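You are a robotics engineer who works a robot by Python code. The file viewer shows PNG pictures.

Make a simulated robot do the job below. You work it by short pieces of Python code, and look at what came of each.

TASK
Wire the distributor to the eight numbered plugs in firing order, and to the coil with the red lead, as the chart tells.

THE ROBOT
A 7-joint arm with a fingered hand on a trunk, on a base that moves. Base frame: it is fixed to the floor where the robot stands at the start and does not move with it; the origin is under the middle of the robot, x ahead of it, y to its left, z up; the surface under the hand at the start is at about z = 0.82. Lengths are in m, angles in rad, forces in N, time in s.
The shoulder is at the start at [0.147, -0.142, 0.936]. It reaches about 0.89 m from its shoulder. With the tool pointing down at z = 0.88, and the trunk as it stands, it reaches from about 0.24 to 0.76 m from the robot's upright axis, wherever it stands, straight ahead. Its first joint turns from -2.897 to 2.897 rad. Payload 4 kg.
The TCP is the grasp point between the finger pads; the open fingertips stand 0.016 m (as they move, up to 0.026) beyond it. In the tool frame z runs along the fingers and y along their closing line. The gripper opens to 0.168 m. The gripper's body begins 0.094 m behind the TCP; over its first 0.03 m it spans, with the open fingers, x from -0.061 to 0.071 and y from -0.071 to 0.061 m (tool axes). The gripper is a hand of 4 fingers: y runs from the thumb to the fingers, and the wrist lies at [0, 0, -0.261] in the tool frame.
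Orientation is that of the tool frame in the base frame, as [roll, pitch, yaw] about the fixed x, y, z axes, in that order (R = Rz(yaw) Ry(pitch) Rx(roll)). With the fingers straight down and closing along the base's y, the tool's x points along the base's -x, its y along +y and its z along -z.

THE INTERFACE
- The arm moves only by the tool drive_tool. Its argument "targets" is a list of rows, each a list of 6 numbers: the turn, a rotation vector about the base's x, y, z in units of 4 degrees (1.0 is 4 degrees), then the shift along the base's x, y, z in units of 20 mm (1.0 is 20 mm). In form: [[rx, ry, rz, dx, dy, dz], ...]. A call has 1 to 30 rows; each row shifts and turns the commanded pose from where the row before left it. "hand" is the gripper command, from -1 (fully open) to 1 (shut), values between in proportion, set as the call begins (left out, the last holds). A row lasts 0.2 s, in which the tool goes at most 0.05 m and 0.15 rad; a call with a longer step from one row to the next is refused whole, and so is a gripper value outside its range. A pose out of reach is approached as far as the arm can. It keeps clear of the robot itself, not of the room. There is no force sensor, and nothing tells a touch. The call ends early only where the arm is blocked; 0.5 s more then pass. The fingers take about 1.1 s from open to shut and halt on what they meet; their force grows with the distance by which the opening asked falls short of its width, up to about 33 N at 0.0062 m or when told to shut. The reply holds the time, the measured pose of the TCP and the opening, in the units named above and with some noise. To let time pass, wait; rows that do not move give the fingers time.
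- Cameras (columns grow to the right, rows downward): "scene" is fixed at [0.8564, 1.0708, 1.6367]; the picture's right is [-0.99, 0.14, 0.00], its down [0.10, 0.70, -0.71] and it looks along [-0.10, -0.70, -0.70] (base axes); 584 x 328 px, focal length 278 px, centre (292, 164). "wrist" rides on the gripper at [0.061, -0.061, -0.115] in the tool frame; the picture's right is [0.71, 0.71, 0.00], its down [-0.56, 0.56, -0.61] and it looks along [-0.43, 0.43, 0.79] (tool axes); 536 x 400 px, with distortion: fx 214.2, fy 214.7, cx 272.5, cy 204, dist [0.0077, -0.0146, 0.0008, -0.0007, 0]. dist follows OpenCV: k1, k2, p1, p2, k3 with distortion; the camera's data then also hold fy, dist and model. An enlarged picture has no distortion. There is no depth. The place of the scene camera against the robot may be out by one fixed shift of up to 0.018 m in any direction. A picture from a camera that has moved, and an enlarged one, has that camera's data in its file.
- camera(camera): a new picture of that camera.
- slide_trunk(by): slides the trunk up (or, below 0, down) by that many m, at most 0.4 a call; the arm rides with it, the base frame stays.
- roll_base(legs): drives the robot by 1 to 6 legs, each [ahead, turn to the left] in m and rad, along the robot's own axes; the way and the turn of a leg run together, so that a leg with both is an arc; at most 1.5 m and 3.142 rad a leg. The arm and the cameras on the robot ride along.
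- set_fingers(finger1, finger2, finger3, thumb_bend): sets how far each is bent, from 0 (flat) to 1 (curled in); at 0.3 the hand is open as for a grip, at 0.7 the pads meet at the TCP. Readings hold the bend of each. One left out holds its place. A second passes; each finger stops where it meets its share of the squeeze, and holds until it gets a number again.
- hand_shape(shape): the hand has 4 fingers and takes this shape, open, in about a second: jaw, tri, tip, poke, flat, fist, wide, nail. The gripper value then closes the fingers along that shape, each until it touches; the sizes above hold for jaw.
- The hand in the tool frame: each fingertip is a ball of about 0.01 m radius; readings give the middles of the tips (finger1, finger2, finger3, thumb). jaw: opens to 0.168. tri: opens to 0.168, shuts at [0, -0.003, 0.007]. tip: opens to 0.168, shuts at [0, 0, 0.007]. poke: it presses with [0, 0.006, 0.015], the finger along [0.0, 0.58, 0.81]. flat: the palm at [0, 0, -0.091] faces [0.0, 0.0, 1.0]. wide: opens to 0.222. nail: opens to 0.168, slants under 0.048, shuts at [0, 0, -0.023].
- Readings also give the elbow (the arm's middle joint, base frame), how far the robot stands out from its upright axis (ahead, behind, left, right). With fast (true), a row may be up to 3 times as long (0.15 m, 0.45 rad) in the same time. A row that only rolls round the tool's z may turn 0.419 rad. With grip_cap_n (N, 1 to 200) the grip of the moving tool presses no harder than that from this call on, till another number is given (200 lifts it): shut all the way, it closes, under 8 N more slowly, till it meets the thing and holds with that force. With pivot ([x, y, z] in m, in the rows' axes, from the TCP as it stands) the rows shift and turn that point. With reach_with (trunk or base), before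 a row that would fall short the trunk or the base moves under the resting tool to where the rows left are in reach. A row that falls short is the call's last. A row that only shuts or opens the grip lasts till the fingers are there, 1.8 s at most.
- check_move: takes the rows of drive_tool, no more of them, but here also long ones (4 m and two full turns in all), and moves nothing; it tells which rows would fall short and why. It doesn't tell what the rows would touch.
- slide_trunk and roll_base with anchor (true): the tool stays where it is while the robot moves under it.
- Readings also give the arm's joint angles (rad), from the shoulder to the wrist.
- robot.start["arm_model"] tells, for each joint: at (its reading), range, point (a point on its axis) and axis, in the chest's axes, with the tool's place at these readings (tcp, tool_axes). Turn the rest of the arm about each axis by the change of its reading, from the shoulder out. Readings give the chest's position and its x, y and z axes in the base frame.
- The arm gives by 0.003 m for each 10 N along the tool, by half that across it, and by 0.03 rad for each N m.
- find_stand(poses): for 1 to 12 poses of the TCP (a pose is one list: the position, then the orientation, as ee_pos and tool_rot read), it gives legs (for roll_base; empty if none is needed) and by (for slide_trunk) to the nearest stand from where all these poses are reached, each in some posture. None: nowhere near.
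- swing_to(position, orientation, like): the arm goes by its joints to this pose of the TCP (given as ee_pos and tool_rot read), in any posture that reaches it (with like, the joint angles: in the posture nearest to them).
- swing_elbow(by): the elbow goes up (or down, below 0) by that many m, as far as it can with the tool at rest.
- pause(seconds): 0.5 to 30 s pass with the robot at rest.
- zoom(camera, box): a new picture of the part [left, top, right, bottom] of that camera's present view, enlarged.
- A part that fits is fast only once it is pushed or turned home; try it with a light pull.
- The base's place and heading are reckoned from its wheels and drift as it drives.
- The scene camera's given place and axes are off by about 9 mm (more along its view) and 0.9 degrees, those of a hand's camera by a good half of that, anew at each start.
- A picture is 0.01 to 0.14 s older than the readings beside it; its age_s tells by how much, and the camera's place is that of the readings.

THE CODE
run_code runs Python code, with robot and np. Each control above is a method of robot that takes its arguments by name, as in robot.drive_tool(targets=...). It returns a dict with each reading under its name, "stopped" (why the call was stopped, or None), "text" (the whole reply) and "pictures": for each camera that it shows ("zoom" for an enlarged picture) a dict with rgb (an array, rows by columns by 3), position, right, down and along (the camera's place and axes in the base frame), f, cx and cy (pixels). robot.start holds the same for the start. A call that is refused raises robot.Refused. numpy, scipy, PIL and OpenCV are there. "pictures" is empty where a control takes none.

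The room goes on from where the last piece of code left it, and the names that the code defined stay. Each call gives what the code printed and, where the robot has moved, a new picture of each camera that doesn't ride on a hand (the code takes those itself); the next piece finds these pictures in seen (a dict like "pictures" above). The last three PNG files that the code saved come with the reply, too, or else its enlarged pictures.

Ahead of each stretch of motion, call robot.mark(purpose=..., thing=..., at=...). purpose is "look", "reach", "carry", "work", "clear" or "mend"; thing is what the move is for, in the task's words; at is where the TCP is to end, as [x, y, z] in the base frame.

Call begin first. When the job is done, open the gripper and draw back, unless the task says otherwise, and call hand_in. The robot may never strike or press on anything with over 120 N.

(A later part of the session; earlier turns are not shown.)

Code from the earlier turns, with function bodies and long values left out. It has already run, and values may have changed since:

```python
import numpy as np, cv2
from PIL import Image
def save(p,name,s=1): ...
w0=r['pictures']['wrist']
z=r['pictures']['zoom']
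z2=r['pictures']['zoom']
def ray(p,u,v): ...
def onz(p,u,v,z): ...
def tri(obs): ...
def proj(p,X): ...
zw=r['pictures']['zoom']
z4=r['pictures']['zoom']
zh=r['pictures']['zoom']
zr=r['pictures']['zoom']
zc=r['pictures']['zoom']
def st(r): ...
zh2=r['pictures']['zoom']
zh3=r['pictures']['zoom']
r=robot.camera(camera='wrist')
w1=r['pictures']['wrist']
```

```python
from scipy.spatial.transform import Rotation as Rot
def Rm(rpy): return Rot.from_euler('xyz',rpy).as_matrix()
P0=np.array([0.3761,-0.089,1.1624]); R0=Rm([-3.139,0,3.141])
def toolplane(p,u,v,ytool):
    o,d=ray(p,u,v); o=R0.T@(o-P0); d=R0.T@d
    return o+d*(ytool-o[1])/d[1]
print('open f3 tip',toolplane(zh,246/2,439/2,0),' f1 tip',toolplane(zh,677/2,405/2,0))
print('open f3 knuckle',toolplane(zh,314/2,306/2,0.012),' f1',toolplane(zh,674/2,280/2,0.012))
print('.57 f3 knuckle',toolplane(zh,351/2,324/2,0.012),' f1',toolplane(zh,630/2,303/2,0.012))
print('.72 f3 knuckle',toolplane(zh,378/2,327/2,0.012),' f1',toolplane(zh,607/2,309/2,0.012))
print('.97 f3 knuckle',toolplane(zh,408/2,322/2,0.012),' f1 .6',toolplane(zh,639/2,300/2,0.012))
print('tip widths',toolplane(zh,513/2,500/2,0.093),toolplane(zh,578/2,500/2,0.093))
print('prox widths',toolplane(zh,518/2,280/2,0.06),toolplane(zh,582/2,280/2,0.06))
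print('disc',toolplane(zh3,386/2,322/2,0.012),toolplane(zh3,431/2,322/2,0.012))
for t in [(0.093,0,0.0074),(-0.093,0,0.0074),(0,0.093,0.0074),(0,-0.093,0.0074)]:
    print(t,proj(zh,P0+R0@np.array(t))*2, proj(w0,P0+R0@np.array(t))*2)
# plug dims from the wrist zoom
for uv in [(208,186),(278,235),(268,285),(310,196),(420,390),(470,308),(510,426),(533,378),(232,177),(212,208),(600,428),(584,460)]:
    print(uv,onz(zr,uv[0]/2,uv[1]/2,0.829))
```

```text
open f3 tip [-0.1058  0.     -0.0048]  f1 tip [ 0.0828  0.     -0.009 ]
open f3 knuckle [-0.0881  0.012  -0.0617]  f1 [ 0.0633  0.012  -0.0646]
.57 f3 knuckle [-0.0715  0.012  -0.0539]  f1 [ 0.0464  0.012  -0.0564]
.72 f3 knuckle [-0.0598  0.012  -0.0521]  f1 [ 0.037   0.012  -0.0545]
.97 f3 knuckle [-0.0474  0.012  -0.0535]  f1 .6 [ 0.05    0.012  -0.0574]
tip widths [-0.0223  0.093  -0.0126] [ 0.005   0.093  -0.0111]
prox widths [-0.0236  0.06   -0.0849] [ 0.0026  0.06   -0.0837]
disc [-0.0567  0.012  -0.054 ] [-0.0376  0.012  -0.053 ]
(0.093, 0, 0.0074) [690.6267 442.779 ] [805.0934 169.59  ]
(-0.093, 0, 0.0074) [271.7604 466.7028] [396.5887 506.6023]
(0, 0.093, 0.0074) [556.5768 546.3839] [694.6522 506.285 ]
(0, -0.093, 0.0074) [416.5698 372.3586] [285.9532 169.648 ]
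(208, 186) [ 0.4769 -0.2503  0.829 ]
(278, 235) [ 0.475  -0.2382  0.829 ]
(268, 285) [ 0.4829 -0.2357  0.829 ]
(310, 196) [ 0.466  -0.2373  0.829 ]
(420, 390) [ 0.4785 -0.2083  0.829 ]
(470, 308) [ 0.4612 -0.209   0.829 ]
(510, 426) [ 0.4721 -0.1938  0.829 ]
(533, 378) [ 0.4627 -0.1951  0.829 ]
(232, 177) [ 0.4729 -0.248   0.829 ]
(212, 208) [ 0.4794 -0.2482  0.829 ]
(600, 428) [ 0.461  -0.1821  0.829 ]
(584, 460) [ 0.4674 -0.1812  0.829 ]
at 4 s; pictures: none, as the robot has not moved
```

```python
r=robot.set_fingers(finger1=1.0)
st(r)
r=robot.pause(seconds=1.2)
st(r)
r=robot.zoom(camera='scene',box=[325,0,425,65]); zh4=r['pictures']['zoom']; save(zh4,'z1.png',2)
r=robot.camera(camera='wrist'); w1=r['pictures']['wrist']; save(w1,'z2.png',2)
r=robot.zoom(camera='wrist',box=[360,200,480,360]); zc=r['pictures']['zoom']; save(zc,'z3.png',2)
```

```text
t 5.7 stopped None pos [0.3761, -0.089, 1.1624] rot [-3.139, 0.0, 3.141] gap 0.0454 bend [0.85, 0.5, 1.0, 0.5] 
 tips [[-0.0151, 0.0005, -0.0212], [0.0003, 0.0515, 0.0069], [0.0227, 0.0004, -0.0538], [-0.0004, -0.0523, 0.0074]] 
 q [1.021, -1.248, -0.194, 1.372, -0.003, 1.963, -1.339] base [0.0003, -0.0006, 0.003] chest [-0.0007, -0.0001, 1.0158]
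t 6.9 stopped None pos [0.3761, -0.089, 1.1624] rot [-3.139, 0.0, 3.141] gap 0.0496 bend [0.89, 0.5, 1.0, 0.5] 
 tips [[-0.0183, -0.0001, -0.0279], [0.0003, 0.0515, 0.0069], [0.0224, -0.0004, -0.0555], [-0.0004, -0.0523, 0.0074]] 
 q [1.021, -1.248, -0.194, 1.372, -0.003, 1.963, -1.339] base [0.0003, -0.0006, 0.003] chest [-0.0007, -0.0001, 1.0158]
at 7 s; pictures: scene, z1.png, z2.png, z3.png
```

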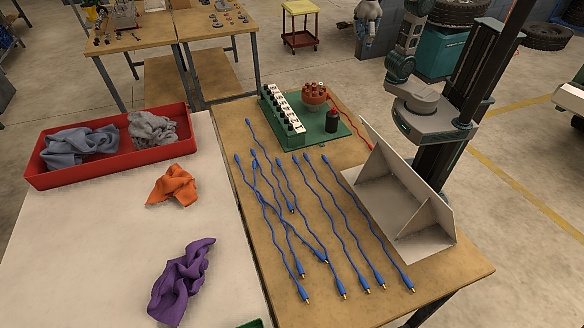

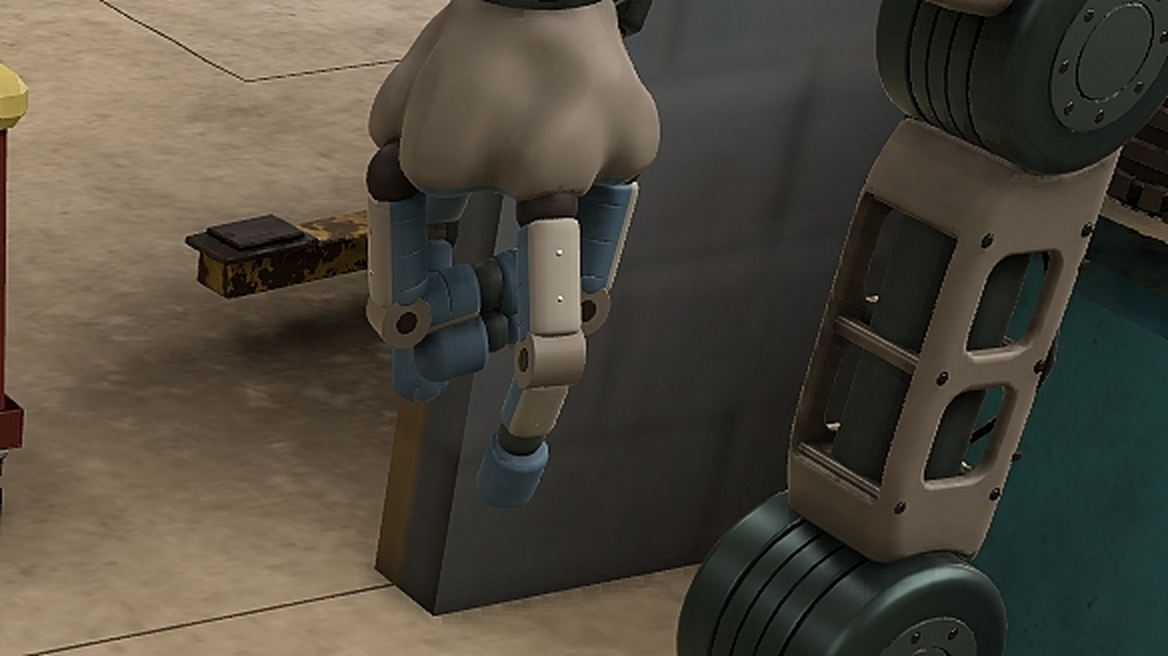

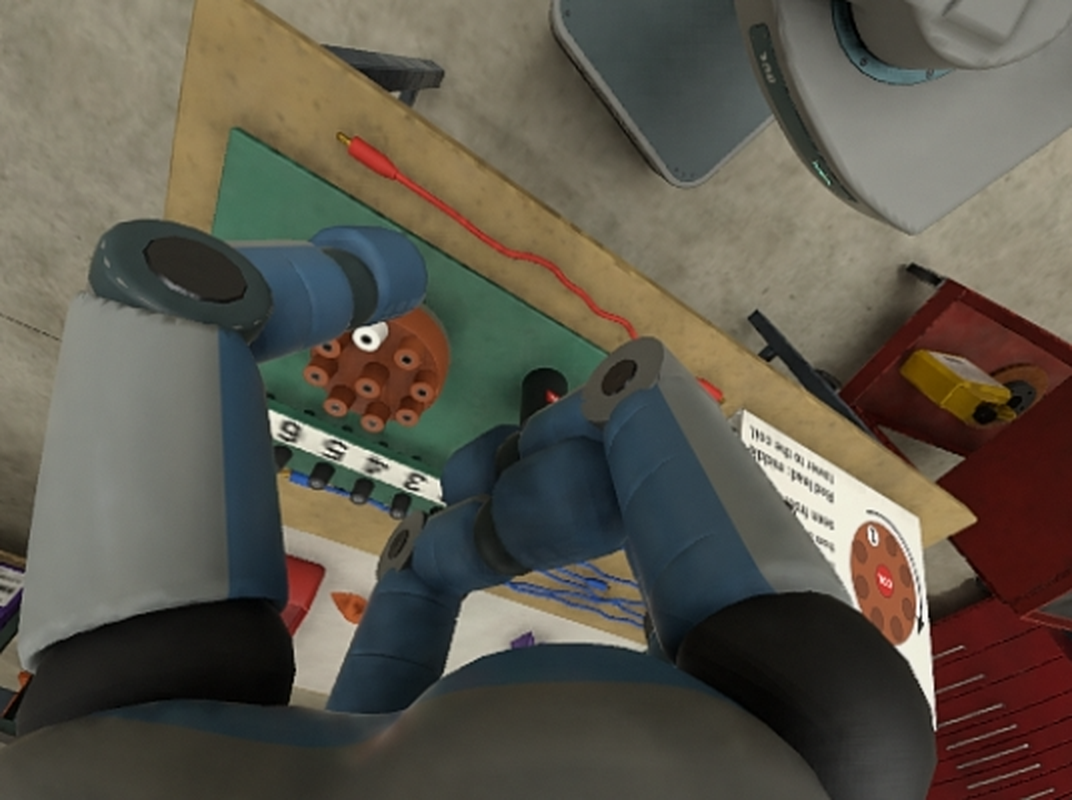

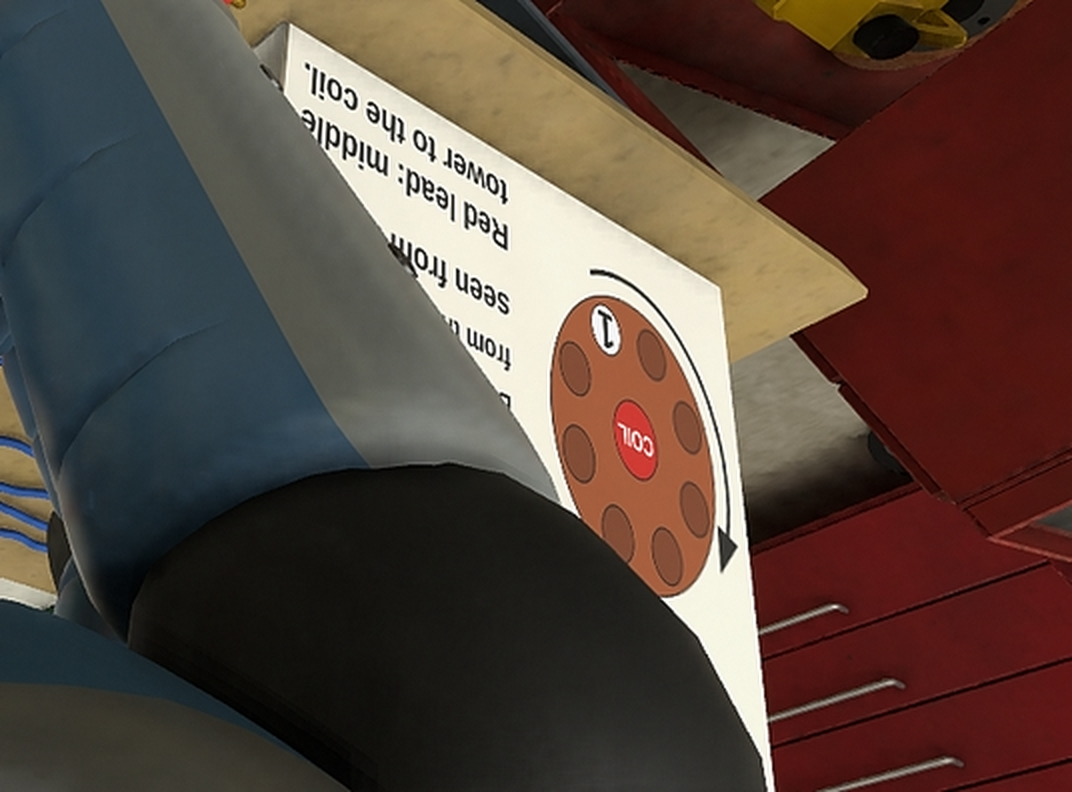

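```python
AM=robot.start['arm_model']
Q0=np.array(AM['at']); QR=np.array(AM['range']); JP=np.array(AM['point']); JA=np.array(AM['axis']); JA/=np.linalg.norm(JA,axis=1)[:,None]
T0p=np.array(AM['tcp']); T0R=np.array(AM['tool_axes']).T
def rodr(a,t):
    K=np.array([[0,-a[2],a[1]],[a[2],0,-a[0]],[-a[1],a[0],0]]); return np.eye(3)+np.sin(t)*K+(1-np.cos(t))*K@K
def fk(q,base=(0,0,0,1.0158),full=False):
    R=rodr([0,0,1],base[2]); p=np.array([base[0],base[1],base[3]],float)
    pts=[];axs=[]
    for i in range(7):
        pts.append(R@JP[i]+p); axs.append(R@JA[i])
        Ri=rodr(JA[i],q[i]-Q0[i]); p=p+R@(JP[i]-Ri@JP[i]); R=R@Ri
    P=R@T0p+p; RR=R@T0R
    return (P,RR,np.array(pts),np.array(axs)) if full else (P,RR)
def ik(P,R,q,base,iters=60,fix=None):
    q=np.array(q,float)
    for it in range(iters):
        p,r,pts,axs=fk(q,base,True)
        e=np.r_[P-p,0.3*Rot.from_matrix(R@r.T).as_rotvec()]
        if np.linalg.norm(e)<2e-4: return q,True
        J=np.vstack([np.cross(axs,p-pts).T,0.3*axs.T])
        if fix is not None: J[:,fix]=0
        for k in range(2):
            dq=J.T@np.linalg.solve(J@J.T+1e-4*np.eye(6),e)
            bad=((q<=QR[:,0]+1e-6)&(dq<0))|((q>=QR[:,1]-1e-6)&(dq>0))
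            if not bad.any(): break
            J[:,bad]=0
        m=np.abs(dq).max()
        if m>0.4: dq*=0.4/m
        q=np.clip(q+dq,QR[:,0],QR[:,1])
    return q,False
print(fk(Q0,full=True)[2]); 
# cap towers: (scene zoom z, wrist zoom zw)
capobs={'W':((655,153),(487,358)),'a':((676,177),(632,432)),'b':((660,201),(687,550)),'c':((613,211),(633,641)),'d':((567,201),(509,662)),'e':((548,177),(376,604)),'f':((566,154),(305,492)),'g':((610,145),(346,386)),'C':((612,170),(490,535))}
TW={}
for k,(a,b) in capobs.items():
    X,e=tri([(z,a[0]/2,a[1]/2),(zw,b[0]/2,b[1]/2)]); TW[k]=X; print(k,X,np.round(e,4),onz(zw,b[0]/2,b[1]/2,0.962))
row=[(455,425),(428,381),(402,340),(377,301),(354,264),(333,229),(312,195),(293,162)]
for i,a in enumerate(row): print(i+1,onz(z,a[0]/2,a[1]/2,0.929))
for a in [(470,539),(436,526),(401,512),(362,497),(320,482),(274,465)]: print(onz(w0,a[0]/2,a[1]/2,0.929))
print('shelf',[onz(w1,u/2,v/2,0.856) for u,v in [(910,230),(830,185),(770,100),(740,0),(1070,135)]])
print('base',[onz(w1,u/2,v/2,0.3) for u,v in [(680,187),(555,30),(770,120)]])
print('table',[onz(w1,u/2,v/2,0.82) for u,v in [(975,518),(240,0),(196,0),(165,225)]])
r=robot.zoom(camera='wrist',box=[90,0,400,130]); zb=r['pictures']['zoom']; save(zb,'z1.png',2)
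r=robot.zoom(camera='scene',box=[370,60,530,240]); zb2=r['pictures']['zoom']; save(zb2,'z2.png',2)
```

```text
[[ 0.06    0.      0.8561]
 [ 0.1468 -0.1415  0.9361]
 [ 0.1468 -0.1415  1.0159]
 [ 0.132  -0.1449  1.2802]
 [ 0.309  -0.1038  1.3942]
 [ 0.3764 -0.0879  1.4228]
 [ 0.3764 -0.088   1.3528]]
W [ 0.546  -0.1322  0.9622] [0.0016 0.0016] [ 0.5444 -0.1314  0.962 ]
a [ 0.5385 -0.0969  0.9621] [0.0009 0.0009] [ 0.5376 -0.0965  0.962 ]
b [ 0.5575 -0.067   0.9618] [0.0001 0.0001] [ 0.5573 -0.067   0.962 ]
c [ 0.5931 -0.0596  0.9609] [0.0001 0.0001] [ 0.5921 -0.0599  0.962 ]
d [ 0.623  -0.0788  0.9604] [0.0001 0.0001] [ 0.6216 -0.0792  0.962 ]
e [ 0.6306 -0.1139  0.9603] [0.0001 0.0001] [ 0.6287 -0.1141  0.962 ]
f [ 0.6114 -0.1439  0.9604] [0.0008 0.0008] [ 0.609  -0.1436  0.962 ]
g [ 0.5764 -0.1514  0.9609] [0.0011 0.0011] [ 0.5743 -0.1509  0.962 ]
C [ 0.5848 -0.1055  0.9668] [0.0005 0.0005] [ 0.5883 -0.1047  0.962 ]
1 [0.7326 0.132  0.929 ]
2 [0.7438 0.0818 0.929 ]
3 [0.7555 0.0323 0.929 ]
4 [ 0.7674 -0.0174  0.929 ]
5 [ 0.7787 -0.0671  0.929 ]
6 [ 0.7895 -0.1165  0.929 ]
7 [ 0.801  -0.1671  0.929 ]
8 [ 0.8116 -0.2186  0.929 ]
[0.7387 0.1287 0.929 ]
[0.7481 0.0794 0.929 ]
[0.7561 0.031  0.929 ]
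[ 0.7654 -0.0189  0.929 ]
[ 0.7767 -0.0683  0.929 ]
[ 0.7874 -0.1194  0.929 ]
shelf [array([0.1536, 0.1762, 0.856 ]), array([0.1919, 0.0845, 0.856 ]), array([ 0.1999, -0.0106,  0.856 ]), array([ 0.1857, -0.081 ,  0.856 ]), array([0.0171, 0.1922, 0.856 ])]
base [array([0.2504, 0.1772, 0.3   ]), array([ 0.2613, -0.181 ,  0.3   ]), array([0.062 , 0.2008, 0.3   ])]
table [array([0.2171, 0.7889, 0.82  ]), array([ 0.4505, -0.3549,  0.82  ]), array([ 0.4745, -0.3814,  0.82  ]), array([ 0.6755, -0.3395,  0.82  ])]
at 7 s; pictures: z1.png, z2.png
```

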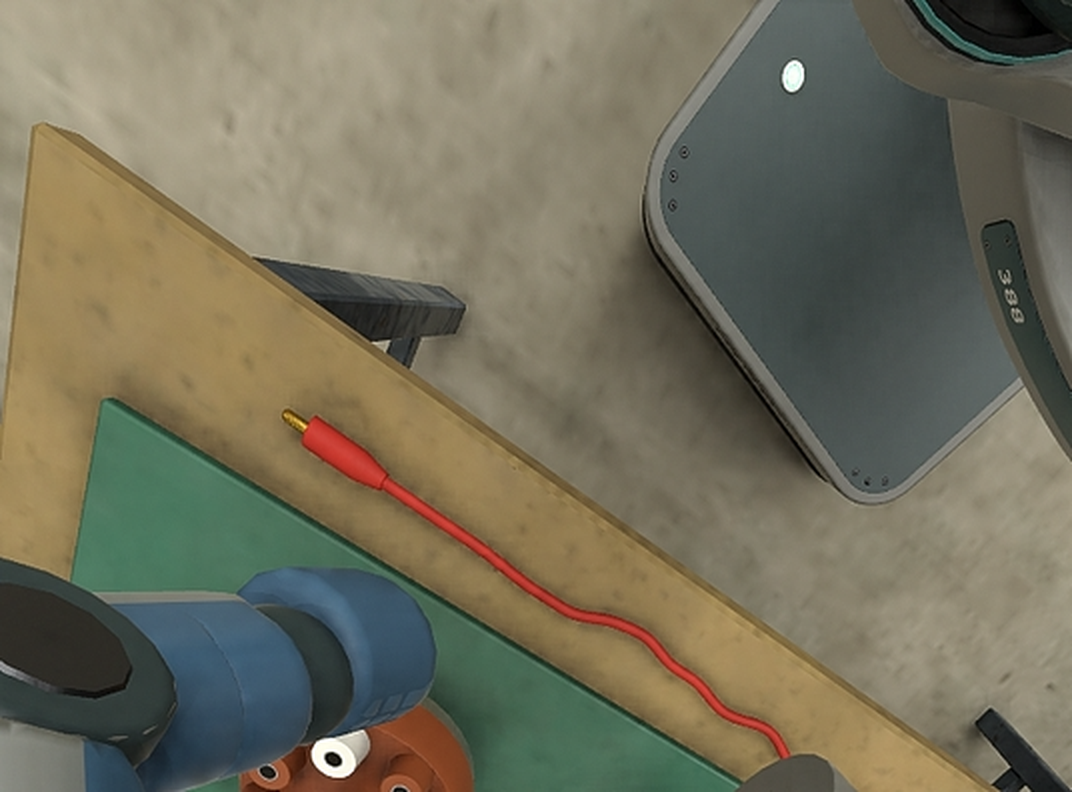

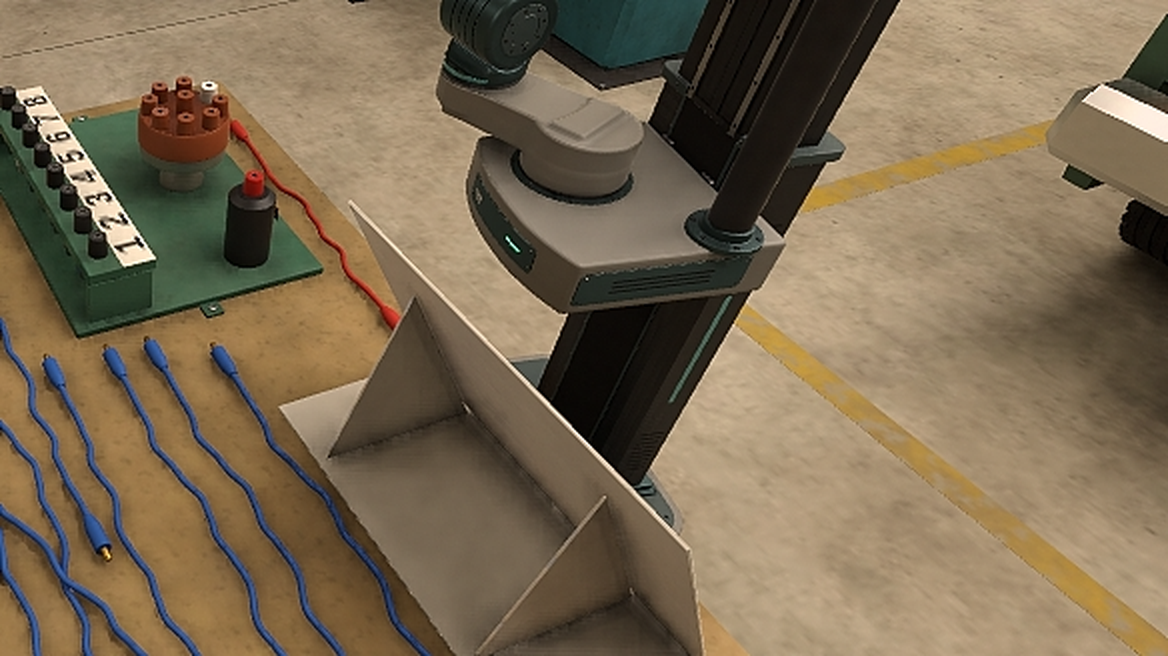

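```python
def az(d): return np.array([np.cos(np.radians(d)),np.sin(np.radians(d)),0.])
ZZ=np.array([0,0,1.])
PZ=0.007
def pickpose(X,psi,th=47):
    t=np.radians(th); a=az(psi); zt=np.cos(t)*a-np.sin(t)*ZZ; xt=np.sin(t)*a+np.cos(t)*ZZ
    R=np.column_stack([xt,np.cross(zt,xt),zt]); return np.array(X)-PZ*zt,R
def inspose(X,D,th=47):
    t=np.radians(th); d=az(D); zt=-np.cos(t)*ZZ+np.sin(t)*d; xt=-np.sin(t)*ZZ-np.cos(t)*d
    R=np.column_stack([xt,np.cross(zt,xt),zt]); return np.array(X)-PZ*zt,R
near={'A':((531,163),(548,187)),'B':((477,158),(490,182)),'C':((445,164),(454,190)),'D':((394,172),(406,197)),'E':((321,146),(331,170)),'F':((328,177),(329,205)),'G':((273,161),(279,187)),'H':((304,54),(313,76))}
NE={}
for k,(a,b) in near.items():
    p=onz(z2,a[0]/2,a[1]/2,0.829); q=onz(z2,b[0]/2,b[1]/2,0.829); d=p-q; L=np.linalg.norm(d); d/=L
    NE[k]=(p-0.038*d+[0,0,0.003],np.degrees(np.arctan2(d[1],d[0]))); print(k,p,round(L,3),NE[k])
far={'A':(804,574),'B':(717,564),'C':(671,578),'D':(599,594),'E':(475,532),'F':(548,487),'G':(489,608),'H':(445,338)}
for k,a in far.items(): print(k,onz(z2,a[0]/2,a[1]/2,0.829))
print('chart',onz(w1,744/2,411/2,0.822),onz(w1,919/2,516/2,0.822),tri([(w1,933/2,731/2),(z4,716/2,385/2)]))
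rng=np.random.default_rng(0)
def sols(P,R,base,q1s=np.arange(-2.4,2.41,0.3)):
    out=[]
    for q1 in q1s:
        sh=fk([q1,0,0,0,0,0,0],base,True)[2][2]; W=P-0.261*R[:,2]
        d=W-sh
        if np.linalg.norm(d)>0.58: continue
        a=np.arctan2(d[1],d[0])-base[2]; q2=(-a-q1+np.pi)%(2*np.pi)-np.pi
        for q5,q6,q7 in [(0,1.2,-1.3),(0,1.2,1.3),(0.8,1.0,-2.4),(-0.8,1.0,0),(0,-1,0)]:
            q,ok=ik(P,R,np.clip([q1,q2,0.4,1.2,q5,q6,q7],QR[:,0],QR[:,1]),base,iters=30,fix=0)
            if ok: out.append(q); break
    return out
def margin(q): return np.min(np.minimum(q-QR[:,0],QR[:,1]-q))
def best(P,R,base):
    s=sols(P,R,base)
    if not s: return None
    q=max(s,key=margin); return len(s),round(margin(q),2),np.round(q,2)
for base in [(0,0,0,1.1),(0.12,0,0,1.1),(0.22,0.0,0.0,1.1)]:
    print('BASE',base)
    for k,(X,psi) in NE.items(): print(k,best(*pickpose(X,psi),base))
```

```text
A [0.6084 0.2273 0.829 ] 0.053 (array([0.5991, 0.2641, 0.832 ]), np.float64(-75.8875692960413))
B [0.6831 0.2062 0.829 ] 0.052 (array([0.6762, 0.2435, 0.832 ]), np.float64(-79.39155561203206))
C [0.7306 0.2124 0.829 ] 0.054 (array([0.7272, 0.2502, 0.832 ]), np.float64(-84.85498215798394))
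D [0.8045 0.2188 0.829 ] 0.053 (array([0.7963, 0.2559, 0.832 ]), np.float64(-77.60248241056352))
E [0.9048 0.1491 0.829 ] 0.055 (array([0.8964, 0.1861, 0.832 ]), np.float64(-77.11874270253509))
F [0.8975 0.2162 0.829 ] 0.055 (array([0.8982, 0.2542, 0.832 ]), np.float64(-91.01866131730705))
G [0.9743 0.172  0.829 ] 0.056 (array([0.9685, 0.2096, 0.832 ]), np.float64(-81.21492798493621))
H [ 0.9244 -0.085   0.829 ] 0.064 (array([ 0.9167, -0.0478,  0.832 ]), np.float64(-78.26470427921717))
A [0.4754 0.8211 0.829 ]
B [0.5533 0.8009 0.829 ]
C [0.601  0.8073 0.829 ]
D [0.672  0.8118 0.829 ]
E [0.7763 0.739  0.829 ]
F [0.6951 0.704  0.829 ]
G [0.7753 0.8098 0.829 ]
H [0.773  0.5089 0.829 ]
chart [0.3809 0.2951 0.822 ] [0.2851 0.7077 0.822 ] (array([0.4338, 0.7405, 1.0936]), [0.006806807360722725, 0.006806807360722799])
BASE (0, 0, 0, 1.1)
A None
B None
C None
D None
E None
F None
G None
H None
BASE (0.12, 0, 0, 1.1)
A (1, np.float64(0.19), array([-1.5 ,  0.7 ,  1.15,  1.21,  1.14,  0.88,  2.81]))
B (2, np.float64(0.21), array([-0.9 ,  0.06,  1.22,  1.07,  1.26,  0.97,  2.75]))
C None
D None
E None
F None
G None
H None
BASE (0.22, 0.0, 0.0, 1.1)
A (6, np.float64(0.42), array([-0.6 , -0.72,  0.83,  1.85,  0.7 ,  1.05, -2.58]))
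B (5, np.float64(0.14), array([-0.6 , -0.51,  0.92,  1.68,  0.87,  1.01, -2.86]))
C (1, np.float64(0.18), array([-1.2 ,  0.4 ,  1.23,  1.06,  1.29,  1.  ,  2.77]))
D None
E None
F None
G None
H (5, np.float64(0.48), array([-0.9 ,  0.77,  1.29,  0.87,  0.99,  0.62,  2.32]))
at 7 s; pictures: none, as the robot has not moved
```

```python
CH=[np.array([0.381,0.295,0.82]),np.array([0.285,0.708,0.82]),np.array([0.424,0.738,1.09]),np.array([0.520,0.325,1.09])]
chpts=np.array([CH[0]+(CH[1]-CH[0])*a+(CH[3]-CH[0])*b for a in np.linspace(0,1,22) for b in np.linspace(0,1,16)])
def segd(a,b,pts):
    d=b-a; t=np.clip((pts-a)@d/(d@d+1e-12),0,1); return np.linalg.norm(pts-a-t[:,None]*d,axis=1).min()
def chartclear(q,base):
    P,R,pts,_=fk(q,base,True); zt=R[:,2]
    caps=[(pts[0],pts[1],0.07),(pts[1],pts[2],0.07),(pts[2],pts[3],0.06),(pts[3],pts[4],0.05),(pts[4],pts[5],0.05),(pts[5],P-0.15*zt,0.05),(P-0.14*zt,P-0.10*zt,0.075),(P+R@[0.061,-0.061,-0.115],P+R@[0.04,-0.04,-0.2],0.02)]
    return min(segd(a,b,chpts)-r for a,b,r in caps)
def show(name,pose,base,cond=lambda q:q[6]<1.5):
    s=[q for q in sols(*pose,base,np.arange(-1.8,1.81,0.3)) if cond(q)]
    if not s: print(name,'none'); return
    q=max(s,key=margin)
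    print(name,'q1 range',round(min(x[0] for x in s),1),round(max(x[0] for x in s),1),'m',round(margin(q),2),np.round(q,2),'chart',np.round([chartclear(x,base) for x in s],2))
for base in [(0.0,0,0,1.1),(0.12,0,0,1.1),(0.21,0,0,1.1)]:
    print('BASE',base)
    for X in [(0.585,0.2,0.831),(0.64,0.21,0.831)]:
        for psi in [215,235,250]:
            show(f'S1 {X} {psi}',pickpose(X,psi),base)
    show('second',pickpose((0.70,0.33,0.831),85),base)
    for D in [-20,14,45,75]:
        show(f'cap {D}',inspose((0.584,-0.107,0.987),D),base)
    for D in [-20,14,40]:
        show(f'row1 {D}',inspose((0.734,0.13,0.955),D),base); show(f'row8 {D}',inspose((0.81,-0.22,0.955),D),base)
    for k,(X,psi) in NE.items(): show(k+' vert',pickpose(X,psi,90),base,lambda q:True)
```

```text
BASE (0.0, 0, 0, 1.1)
S1 (0.585, 0.2, 0.831) 215 none
S1 (0.585, 0.2, 0.831) 235 none
S1 (0.585, 0.2, 0.831) 250 none
S1 (0.64, 0.21, 0.831) 215 none
S1 (0.64, 0.21, 0.831) 235 none
S1 (0.64, 0.21, 0.831) 250 none
second q1 range -0.6 0.3 m 0.66 [ 0.3  -0.59  1.28  0.86 -0.8   0.5   0.96] chart [0.14 0.14 0.14 0.14]
cap -20 q1 range -1.8 1.8 m 0.5 [-1.2   1.86  0.29  2.04 -0.22  0.01 -1.78] chart [0.32 0.32 0.28 0.26 0.26 0.32 0.32 0.32 0.32]
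cap 14 q1 range -1.2 1.8 m 0.57 [ 1.8  -1.78  0.39  1.9  -0.19  0.05 -1.74] chart [0.28 0.26 0.26 0.28 0.31 0.37 0.37 0.37 0.37]
cap 45 q1 range -0.6 1.8 m 0.69 [ 1.5  -1.15  0.48  1.8  -0.77  0.32 -2.24] chart [0.26 0.28 0.31 0.35 0.38 0.38 0.38 0.38 0.38]
cap 75 q1 range 0.3 1.2 m 0.21 [ 0.9  -0.3   0.67  1.55 -1.26  0.76 -2.48] chart [0.35 0.38 0.38 0.38]
row1 -20 q1 range -1.8 0.9 m 0.98 [-1.2   1.04  0.66  1.59  0.37  0.13 -1.26] chart [0.08 0.09 0.09 0.09 0.09 0.09 0.09 0.09 0.09 0.08]
row8 -20 q1 range -0.9 1.2 m 1.17 [ 0.9  -0.89  0.76  1.4   0.25  0.19 -1.38] chart [0.26 0.26 0.28 0.31 0.35 0.38 0.38 0.38]
row1 14 q1 range -1.8 1.5 m 0.93 [-1.2   1.43  0.65  1.6  -0.34  0.12 -1.86] chart [0.17 0.17 0.17 0.17 0.17 0.17 0.17 0.17 0.17 0.17 0.17 0.17]
row8 14 q1 range -0.3 1.2 m 1.02 [ 0.9  -0.54  0.83  1.28 -0.45  0.28 -1.88] chart [0.28 0.31 0.35 0.38 0.38 0.38]
row1 40 q1 range -1.2 1.5 m 1.03 [ 0.9  -1.15  0.69  1.53 -0.32  0.14 -1.84] chart [0.22 0.22 0.22 0.22 0.22 0.22 0.22 0.22 0.22 0.22]
row8 40 none
A vert q1 range -0.6 0.6 m 0.34 [ 0.6  -1.33  1.19  0.73 -0.    1.22 -2.66] chart [0.05 0.05 0.05 0.05 0.05]
B vert q1 range -0.3 0.3 m 0.24 [ 0.3  -0.87  1.23  0.65 -0.    1.26 -2.76] chart [0.1  0.11 0.11]
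C vert q1 range -0.6 -0.3 m 0.15 [-0.3  -0.08  1.27  0.57 -0.    1.3  -2.85] chart [0.08 0.1 ]
D vert none
E vert none
F vert none
G vert none
H vert none
BASE (0.12, 0, 0, 1.1)
S1 (0.585, 0.2, 0.831) 215 q1 range -1.2 0.3 m 0.47 [-0.6   0.03  1.09  1.26  0.72  1.53 -2.32] chart [0.07 0.08 0.05 0.09 0.06 0.09]
S1 (0.585, 0.2, 0.831) 235 q1 range -0.6 0.3 m 0.2 [ 0.   -0.66  1.28  0.9  -1.05  1.8  -0.75] chart [0.   0.09 0.1  0.08]
S1 (0.585, 0.2, 0.831) 250 q1 range -0.9 0.3 m 0.24 [-0.6  -0.24  1.02  1.46  0.93  1.25 -2.76] chart [-0.02 -0.01 -0.02  0.07  0.07]
S1 (0.64, 0.21, 0.831) 215 q1 range -0.6 0.0 m 0.2 [-0.3  -0.18  1.29  0.8  -0.4   1.81 -1.28] chart [0.09 0.11 0.11]
S1 (0.64, 0.21, 0.831) 235 q1 range -0.6 0.0 m 0.08 [-0.3  -0.23  1.38  0.68 -0.93  1.93 -0.99] chart [0.07 0.09 0.1 ]
S1 (0.64, 0.21, 0.831) 250 q1 range -0.3 -0.3 m 0.0 [-0.3  -0.3   1.4   0.67 -1.25  2.01 -0.84] chart [0.07]
second q1 range -1.5 0.9 m 0.84 [ 0.6  -1.08  0.98  1.48 -0.62  0.18  0.84] chart [0.14 0.14 0.14 0.14 0.14 0.14 0.14 0.14 0.14]
cap -20 q1 range -1.2 1.5 m 0.14 [-1.2   2.22  0.03  2.42 -0.47 -0.01 -2.07] chart [0.19 0.31]
cap 14 q1 range -0.9 1.8 m 0.2 [-0.6   2.11  0.15  2.37 -0.99  0.53 -2.76] chart [0.18 0.19 0.31]
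cap 45 q1 range -0.9 1.8 m 0.44 [ 1.8  -1.36  0.28  2.13 -0.8   0.27 -2.39] chart [0.18 0.19 0.22 0.31 0.31 0.31]
cap 75 q1 range 0.0 1.8 m 0.32 [ 1.5  -0.95  0.51  1.83 -1.14  0.69 -2.61] chart [0.26 0.31 0.31 0.31 0.31 0.31]
row1 -20 q1 range -1.8 1.2 m 0.71 [-1.8   1.65  0.58  1.72  0.36  0.08 -1.24] chart [0.09 0.09 0.09 0.09 0.09 0.09 0.09 0.09 0.09 0.09 0.09]
row8 -20 q1 range -1.5 1.8 m 0.77 [ 1.5  -1.58  0.66  1.58  0.31  0.12 -1.31] chart [0.22 0.19 0.18 0.19 0.22 0.26 0.3  0.31 0.31 0.31 0.31 0.31]
row1 14 q1 range -1.8 1.5 m 0.54 [-1.5   1.81  0.45  1.96 -0.4  -0.   -1.97] chart [0.17 0.17 0.17 0.17 0.17 0.17 0.17 0.17 0.17 0.17]
row8 14 q1 range -0.6 1.8 m 1.03 [ 1.5  -1.2   0.69  1.54 -0.39  0.16 -1.89] chart [0.19 0.22 0.26 0.3  0.31 0.31 0.31 0.31 0.31]
row1 40 q1 range -1.8 1.8 m 0.68 [ 1.2  -1.59  0.48  1.88 -0.22 -0.02 -1.79] chart [0.22 0.22 0.19 0.18 0.19 0.22 0.22 0.22 0.22 0.22 0.22 0.22 0.22]
row8 40 q1 range 0.0 1.5 m 0.57 [ 1.2  -0.65  0.85  1.29 -0.89  0.47 -2.18] chart [0.26 0.3  0.31 0.31 0.31 0.31]
A vert q1 range -0.9 1.2 m 0.52 [ 0.6  -1.5   0.8   1.47 -0.    0.87 -2.48] chart [0.05 0.05 0.05 0.05 0.05 0.05 0.05 0.05]
B vert q1 range -0.6 0.9 m 0.44 [ 0.9  -1.66  1.22  0.67 -0.    1.25 -2.57] chart [0.11 0.12 0.12 0.12 0.12 0.12]
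C vert q1 range -0.9 0.6 m 0.47 [ 0.6  -1.3   1.17  0.77 -0.    1.2  -2.53] chart [0.12 0.13 0.14 0.15 0.15 0.15]
D vert q1 range -0.3 0.3 m 0.23 [ 0.3  -0.89  1.32  0.49 -0.    1.34 -2.77] chart [0.15 0.16 0.16]
E vert none
F vert none
G vert none
H vert none
BASE (0.21, 0, 0, 1.1)
S1 (0.585, 0.2, 0.831) 215 q1 range -1.8 0.6 m 0.73 [-0.6   0.02  0.81  1.81  0.06  1.28 -1.65] chart [0.06 0.07 0.06 0.09 0.11 0.13 0.13 0.07 0.09]
S1 (0.585, 0.2, 0.831) 235 q1 range -1.2 0.6 m 0.76 [-0.9   0.2   0.83  1.81  0.5   1.2  -2.24] chart [0.03 0.05 0.06 0.07 0.08 0.09 0.07]
S1 (0.585, 0.2, 0.831) 250 q1 range -1.5 0.6 m 0.76 [-0.3  -0.75  0.82  1.79  0.38  1.25 -2.06] chart [-0.    0.01  0.02  0.03  0.03  0.02  0.08  0.07]
S1 (0.64, 0.21, 0.831) 215 q1 range -1.5 0.3 m 0.58 [-0.6   0.04  0.95  1.51  0.24  1.43 -1.84] chart [0.05 0.08 0.08 0.12 0.15 0.1  0.11]
S1 (0.64, 0.21, 0.831) 235 q1 range -0.9 0.3 m 0.66 [-0.6  -0.17  0.95  1.54  0.62  1.35 -2.32] chart [0.06 0.08 0.09 0.08 0.13]
S1 (0.64, 0.21, 0.831) 250 q1 range -1.2 0.3 m 0.57 [-0.3  -0.7   0.97  1.52  0.71  1.33 -2.43] chart [0.02 0.04 0.05 0.05 0.11 0.11]
second q1 range -1.8 1.5 m 0.82 [ 0.9  -1.54  0.91  1.63 -0.54  0.04  0.91] chart [0.14 0.14 0.14 0.14 0.14 0.14 0.14 0.14 0.14 0.14 0.14 0.14]
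cap -20 none
cap 14 none
cap 45 q1 range -0.6 1.8 m 0.07 [-0.6   2.27  0.47  1.93 -1.31  1.07 -2.93] chart [0.16 0.27]
cap 75 q1 range 1.5 1.8 m 0.27 [ 1.8  -1.17  0.39  2.02 -1.11  0.7  -2.73] chart [0.27 0.27]
row1 -20 q1 range -1.8 0.9 m 0.45 [ 0.6  -1.9   0.42  2.1   0.95  0.46 -0.44] chart [0.09 0.09 0.09 0.09 0.09 0.09 0.09]
row8 -20 q1 range -1.5 1.8 m 0.54 [-0.9   1.82  0.5   1.87 -0.41  0.04 -1.97] chart [0.16 0.14 0.14 0.16 0.2  0.25 0.27 0.27 0.27 0.27 0.27 0.27]
row1 14 q1 range -1.8 1.5 m 0.22 [-1.5   1.93  0.21  2.35 -0.48 -0.1  -2.12] chart [0.17 0.16 0.14 0.17 0.17 0.17 0.17]
row8 14 q1 range -0.9 1.8 m 0.81 [ 1.8  -1.46  0.57  1.75 -0.42  0.08 -1.96] chart [0.14 0.16 0.2  0.25 0.27 0.27 0.27 0.27 0.27 0.27]
row1 40 q1 range -1.5 1.8 m 0.38 [ 1.5  -1.98  0.39  2.04 -0.16 -0.09 -1.74] chart [0.16 0.14 0.14 0.22 0.22 0.22 0.22]
row8 40 q1 range -0.3 1.8 m 0.61 [ 1.5  -0.92  0.69  1.59 -0.86  0.39 -2.31] chart [0.2  0.25 0.27 0.27 0.27 0.27 0.27 0.27]
A vert q1 range -1.2 1.2 m 0.68 [ 0.6  -1.68  0.65  1.76 -0.    0.74 -2.31] chart [0.05 0.05 0.05 0.05 0.05 0.05 0.05 0.05 0.05]
B vert q1 range -0.9 1.2 m 0.57 [ 0.6  -1.5   0.72  1.62 -0.    0.8  -2.43] chart [0.12 0.12 0.12 0.13 0.13 0.13 0.12 0.12]
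C vert q1 range -1.2 0.9 m 0.59 [ 0.6  -1.42  0.85  1.37 -0.    0.92 -2.41] chart [0.13 0.14 0.15 0.16 0.16 0.16 0.16 0.16]
D vert q1 range -0.6 0.6 m 0.38 [ 0.6  -1.33  1.09  0.92 -0.    1.13 -2.63] chart [0.16 0.19 0.2  0.2  0.19]
E vert q1 range 0.0 0.3 m 0.1 [ 0.3  -0.77  1.09  0.92 -0.    1.13 -2.9 ] chart [0.23 0.25]
F vert q1 range -0.9 0.0 m 0.38 [ 0.   -0.5   1.11  0.88 -0.    1.15 -2.62] chart [0.1  0.14 0.17 0.2 ]
G vert none
H vert q1 range -0.6 0.3 m 0.34 [-0.6   0.87  1.12  0.86  0.    1.16  2.67] chart [0.16 0.2  0.25 0.27]
at 7 s; pictures: none, as the robot has not moved
```

```python
CAMP=R0.T@(w1['position']-P0); CAMR=R0.T@np.column_stack([w1['right'],w1['down'],w1['along']])
print(CAMP,CAMR)
def camat(P,R):
    C=R@CAMR
    return dict(position=P+R@CAMP,right=C[:,0],down=C[:,1],along=C[:,2],f=214.2,fy=214.7,cx=272.5,cy=204)
mask=np.zeros((800,1072),np.uint8)
cv2.fillPoly(mask,[np.array([(0,800),(0,700),(20,660),(75,295),(88,260),(110,222),(200,222),(240,240),(340,225),(420,240),(428,290),(390,315),(268,365),(298,660),(300,710),(328,705),(345,620),(380,545),(440,500),(445,460),(490,425),(520,425),(580,385),(600,350),(660,335),(700,380),(840,595),(900,650),(935,720),(938,800)])],1)
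txt=np.array([CH[0]+(CH[1]-CH[0])*a+(CH[3]-CH[0])*b for a in np.linspace(0.02,0.62,8) for b in np.linspace(0.35,0.98,8)]+[CH[0]+(CH[1]-CH[0])*a+(CH[3]-CH[0])*b for a in np.linspace(0.62,1,4) for b in np.linspace(0.8,0.98,3)])
res=[]
for x in [0.376,0.42,0.46]:
  for y in [-0.089,0,0.08]:
    for zt in [1.17,1.247]:
      for yw in range(-30,100,5):
        R=Rot.from_euler('z',yw,degrees=True).as_matrix()@R0; c=camat(np.array([x,y,zt]),R)
        uv=np.array([proj(c,X) for X in txt])*2
        ok=[(0<=u<1072 and 0<=v<800 and not mask[int(v),int(u)]) for u,v in uv]
        res.append((np.mean(ok),x,y,zt,yw))
res.sort(reverse=True)
print(res[:8]); print([r for r in res if r[4]>0][:12])
```

```text
[ 0.0599 -0.0603 -0.115 ] [[ 0.7066 -0.5577 -0.4355]
 [ 0.7076  0.5565  0.4353]
 [-0.0004 -0.6157  0.7879]]
[(np.float64(1.0), 0.46, 0.08, 1.247, 80), (np.float64(1.0), 0.46, 0, 1.247, -10), (np.float64(1.0), 0.46, -0.089, 1.247, -5), (np.float64(1.0), 0.42, -0.089, 1.247, -10), (np.float64(0.9868421052631579), 0.46, 0.08, 1.247, -10), (np.float64(0.9868421052631579), 0.42, 0.08, 1.247, 75), (np.float64(0.9868421052631579), 0.42, 0, 1.247, 75), (np.float64(0.9736842105263158), 0.46, 0, 1.247, -5)]
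[(np.float64(1.0), 0.46, 0.08, 1.247, 80), (np.float64(0.9868421052631579), 0.42, 0.08, 1.247, 75), (np.float64(0.9868421052631579), 0.42, 0, 1.247, 75), (np.float64(0.9605263157894737), 0.46, 0, 1.247, 80), (np.float64(0.9605263157894737), 0.376, 0.08, 1.247, 70), (np.float64(0.9078947368421053), 0.376, 0, 1.247, 70), (np.float64(0.881578947368421), 0.46, 0.08, 1.247, 85), (np.float64(0.868421052631579), 0.42, 0.08, 1.247, 80), (np.float64(0.8421052631578947), 0.376, 0.08, 1.247, 75), (np.float64(0.8289473684210527), 0.376, -0.089, 1.247, 70), (np.float64(0.7894736842105263), 0.42, -0.089, 1.247, 75), (np.float64(0.7763157894736842), 0.46, 0.08, 1.17, 80)]
at 7 s; pictures: none, as the robot has not moved
```

```python
from scipy.spatial.transform import Slerp
S={'P':P0.copy(),'R':R0.copy(),'r':None}
def upd(r,sync=False):
    S['r']=r; S['Pm']=np.array(r['ee_pos']); S['Rm']=Rm(r['tool_rot']); S['q']=np.array(r['joint angles'])
    b=r['robot x, y, heading']; S['base']=(b[0],b[1],b[2],r['chest position'][2])
    if sync: S['P']=S['Pm'].copy(); S['R']=S['Rm'].copy()
def mkrows(way,v=0.04,w=0.13,P=None,R=None,ease=True,smooth=0):
    Ps=[S['P'] if P is None else P]+[np.array(x[0],float) for x in way]; Rs=[S['R'] if R is None else R]+[x[1] for x in way]
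    vs=[x[2] if len(x)>2 else v for x in way]
    T=[0]
    for i in range(len(way)):
        T.append(T[-1]+max(np.linalg.norm(Ps[i+1]-Ps[i])/vs[i],Rot.from_matrix(Rs[i+1]@Rs[i].T).magnitude()/w,1e-3))
    T=np.array(T); sl=Slerp(T,Rot.from_matrix(np.array(Rs)))
    tot=T[-1]
    if ease and tot>2:
        n=int(np.ceil(tot+1)); wts=np.ones(n); wts[0]=wts[-1]=0.5
    else:
        n=max(1,int(np.ceil(tot-1e-6))); wts=np.ones(n)
    ts=np.clip(np.r_[0,np.cumsum(wts)]/wts.sum()*tot,0,tot)
    pp=np.column_stack([np.interp(ts,T,np.array(Ps)[:,k]) for k in range(3)]); rr=sl(ts)
    for _ in range(smooth):
        pp[1:-1]=0.25*pp[:-2]+0.5*pp[1:-1]+0.25*pp[2:]
    rows=[list(np.r_[(rr[i+1]*rr[i].inv()).as_rotvec()/np.radians(4),(pp[i+1]-pp[i])/0.02].astype(float)) for i in range(n)]
    return rows,pp,rr
def go(way,v=0.04,w=0.13,check=False,quiet=False,smooth=0,**kw):
    rows,pp,rr=mkrows(way,v,w,smooth=smooth)
    if check:
        print(len(rows),robot.check_move(targets=rows[:30])['text']); return
    for i in range(0,len(rows),30):
        r=robot.drive_tool(targets=rows[i:i+30],**kw); upd(r)
        if r['stopped']:
            print('STOPPED',r['text']); upd(r,True); return r
    S['P']=pp[-1].copy(); S['R']=rr[-1].as_matrix()
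    if not quiet: rep()
    return r
def rep():
    r=S['r']
    print('t',r['t'],'pos',S['Pm'],'err mm',np.round((S['Pm']-S['P'])*1000,1),'deg',np.round(Rot.from_matrix(S['Rm']@S['R'].T).as_rotvec(degrees=True),2),'q',np.round(S['q'],2),'base',np.round(S['base'],4),'bend',r['bend'])
def Rz(d): return Rot.from_euler('z',d,degrees=True).as_matrix()
def wr(): return robot.camera(camera='wrist')['pictures']['wrist']
def zoom(cam,box): return robot.zoom(camera=cam,box=[float(x) for x in box])['pictures']['zoom']
robot.mark(purpose='look',thing='the chart, on the way to the first blue lead',at=[0.42,0.04,1.247])
r=robot.slide_trunk(by=0.085); upd(r,True); rep()
go([((0.42,0.04,1.247),Rz(75)@R0)])
w2=wr(); save(w2,'z1.png',2)
zc=zoom('wrist',[125,200,225,350]); save(zc,'z2.png',2)
```

```text
t 8.4 pos [ 0.3756 -0.0885  1.2451] err mm [0. 0. 0.] deg [0. 0. 0.] q [ 1.02 -1.25 -0.19  1.37 -0.    1.96 -1.34] base [ 0.0003 -0.0006  0.003   1.1005] bend [0.89, 0.5, 1.0, 0.5]
t 11.1 pos [0.4199 0.0396 1.2482] err mm [-0.1 -0.4  1.2] deg [-0.14  0.35  0.07] q [ 0.75 -1.32  0.    1.16  0.    1.99 -2.31] base [ 0.0003 -0.0006  0.003   1.1004] bend [0.89, 0.5, 1.0, 0.5]
at 11 s; pictures: scene, z1.png, z2.png
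```

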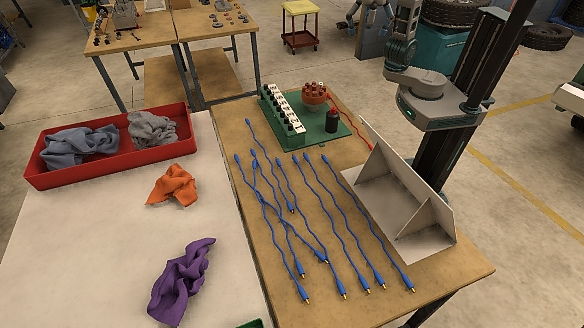

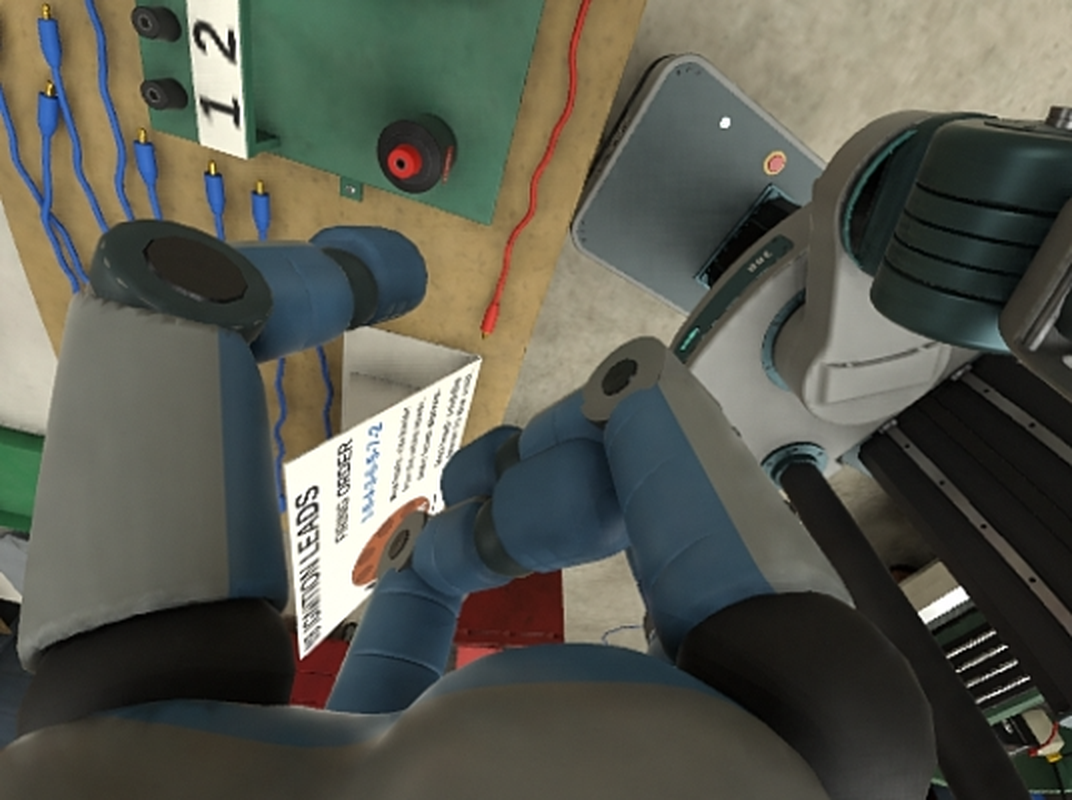

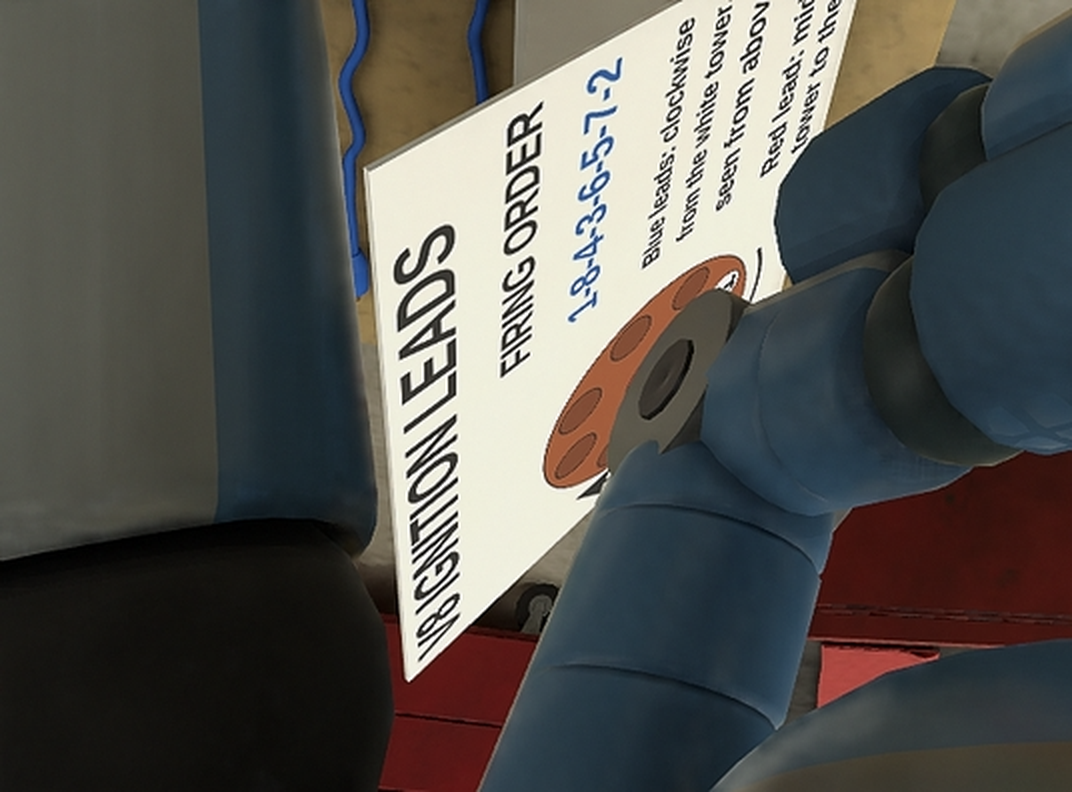

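```python
zc=zoom('wrist',[155,175,245,280]); im=Image.fromarray(zc['rgb']).rotate(-90,expand=True); im.resize((im.width*3,im.height*2),Image.LANCZOS).save('z1.png')
zs=zoom('scene',[380,60,500,140]); save(zs,'z2.png',2)
zl=zoom('scene',[225,140,345,275]); save(zl,'z3.png',3)
print(tri([(w2,285/2,464/2),(z4,393/2,53/2)]),tri([(w2,301/2,657/2),(z4,716/2,385/2)]))
print('coil',tri([(w2,403/2,162/2),(w0,544/2,451/2)]),tri([(w2,403/2,162/2),(z,737/2,315/2)]))
```

```text
(array([0.5242, 0.3253, 1.09  ]), [0.002802190187780572, 0.0028021901877806447]) (array([0.43  , 0.7394, 1.0914]), [0.00511304194307618, 0.005113041943076093])
coil (array([0.5399, 0.076 , 0.9454]), [0.002862632250532244, 0.0028626322505323084]) (array([0.536 , 0.0752, 0.957 ]), [0.00010684059079806573, 0.00010684059079801466])
at 11 s; pictures: z1.png, z2.png, z3.png
```

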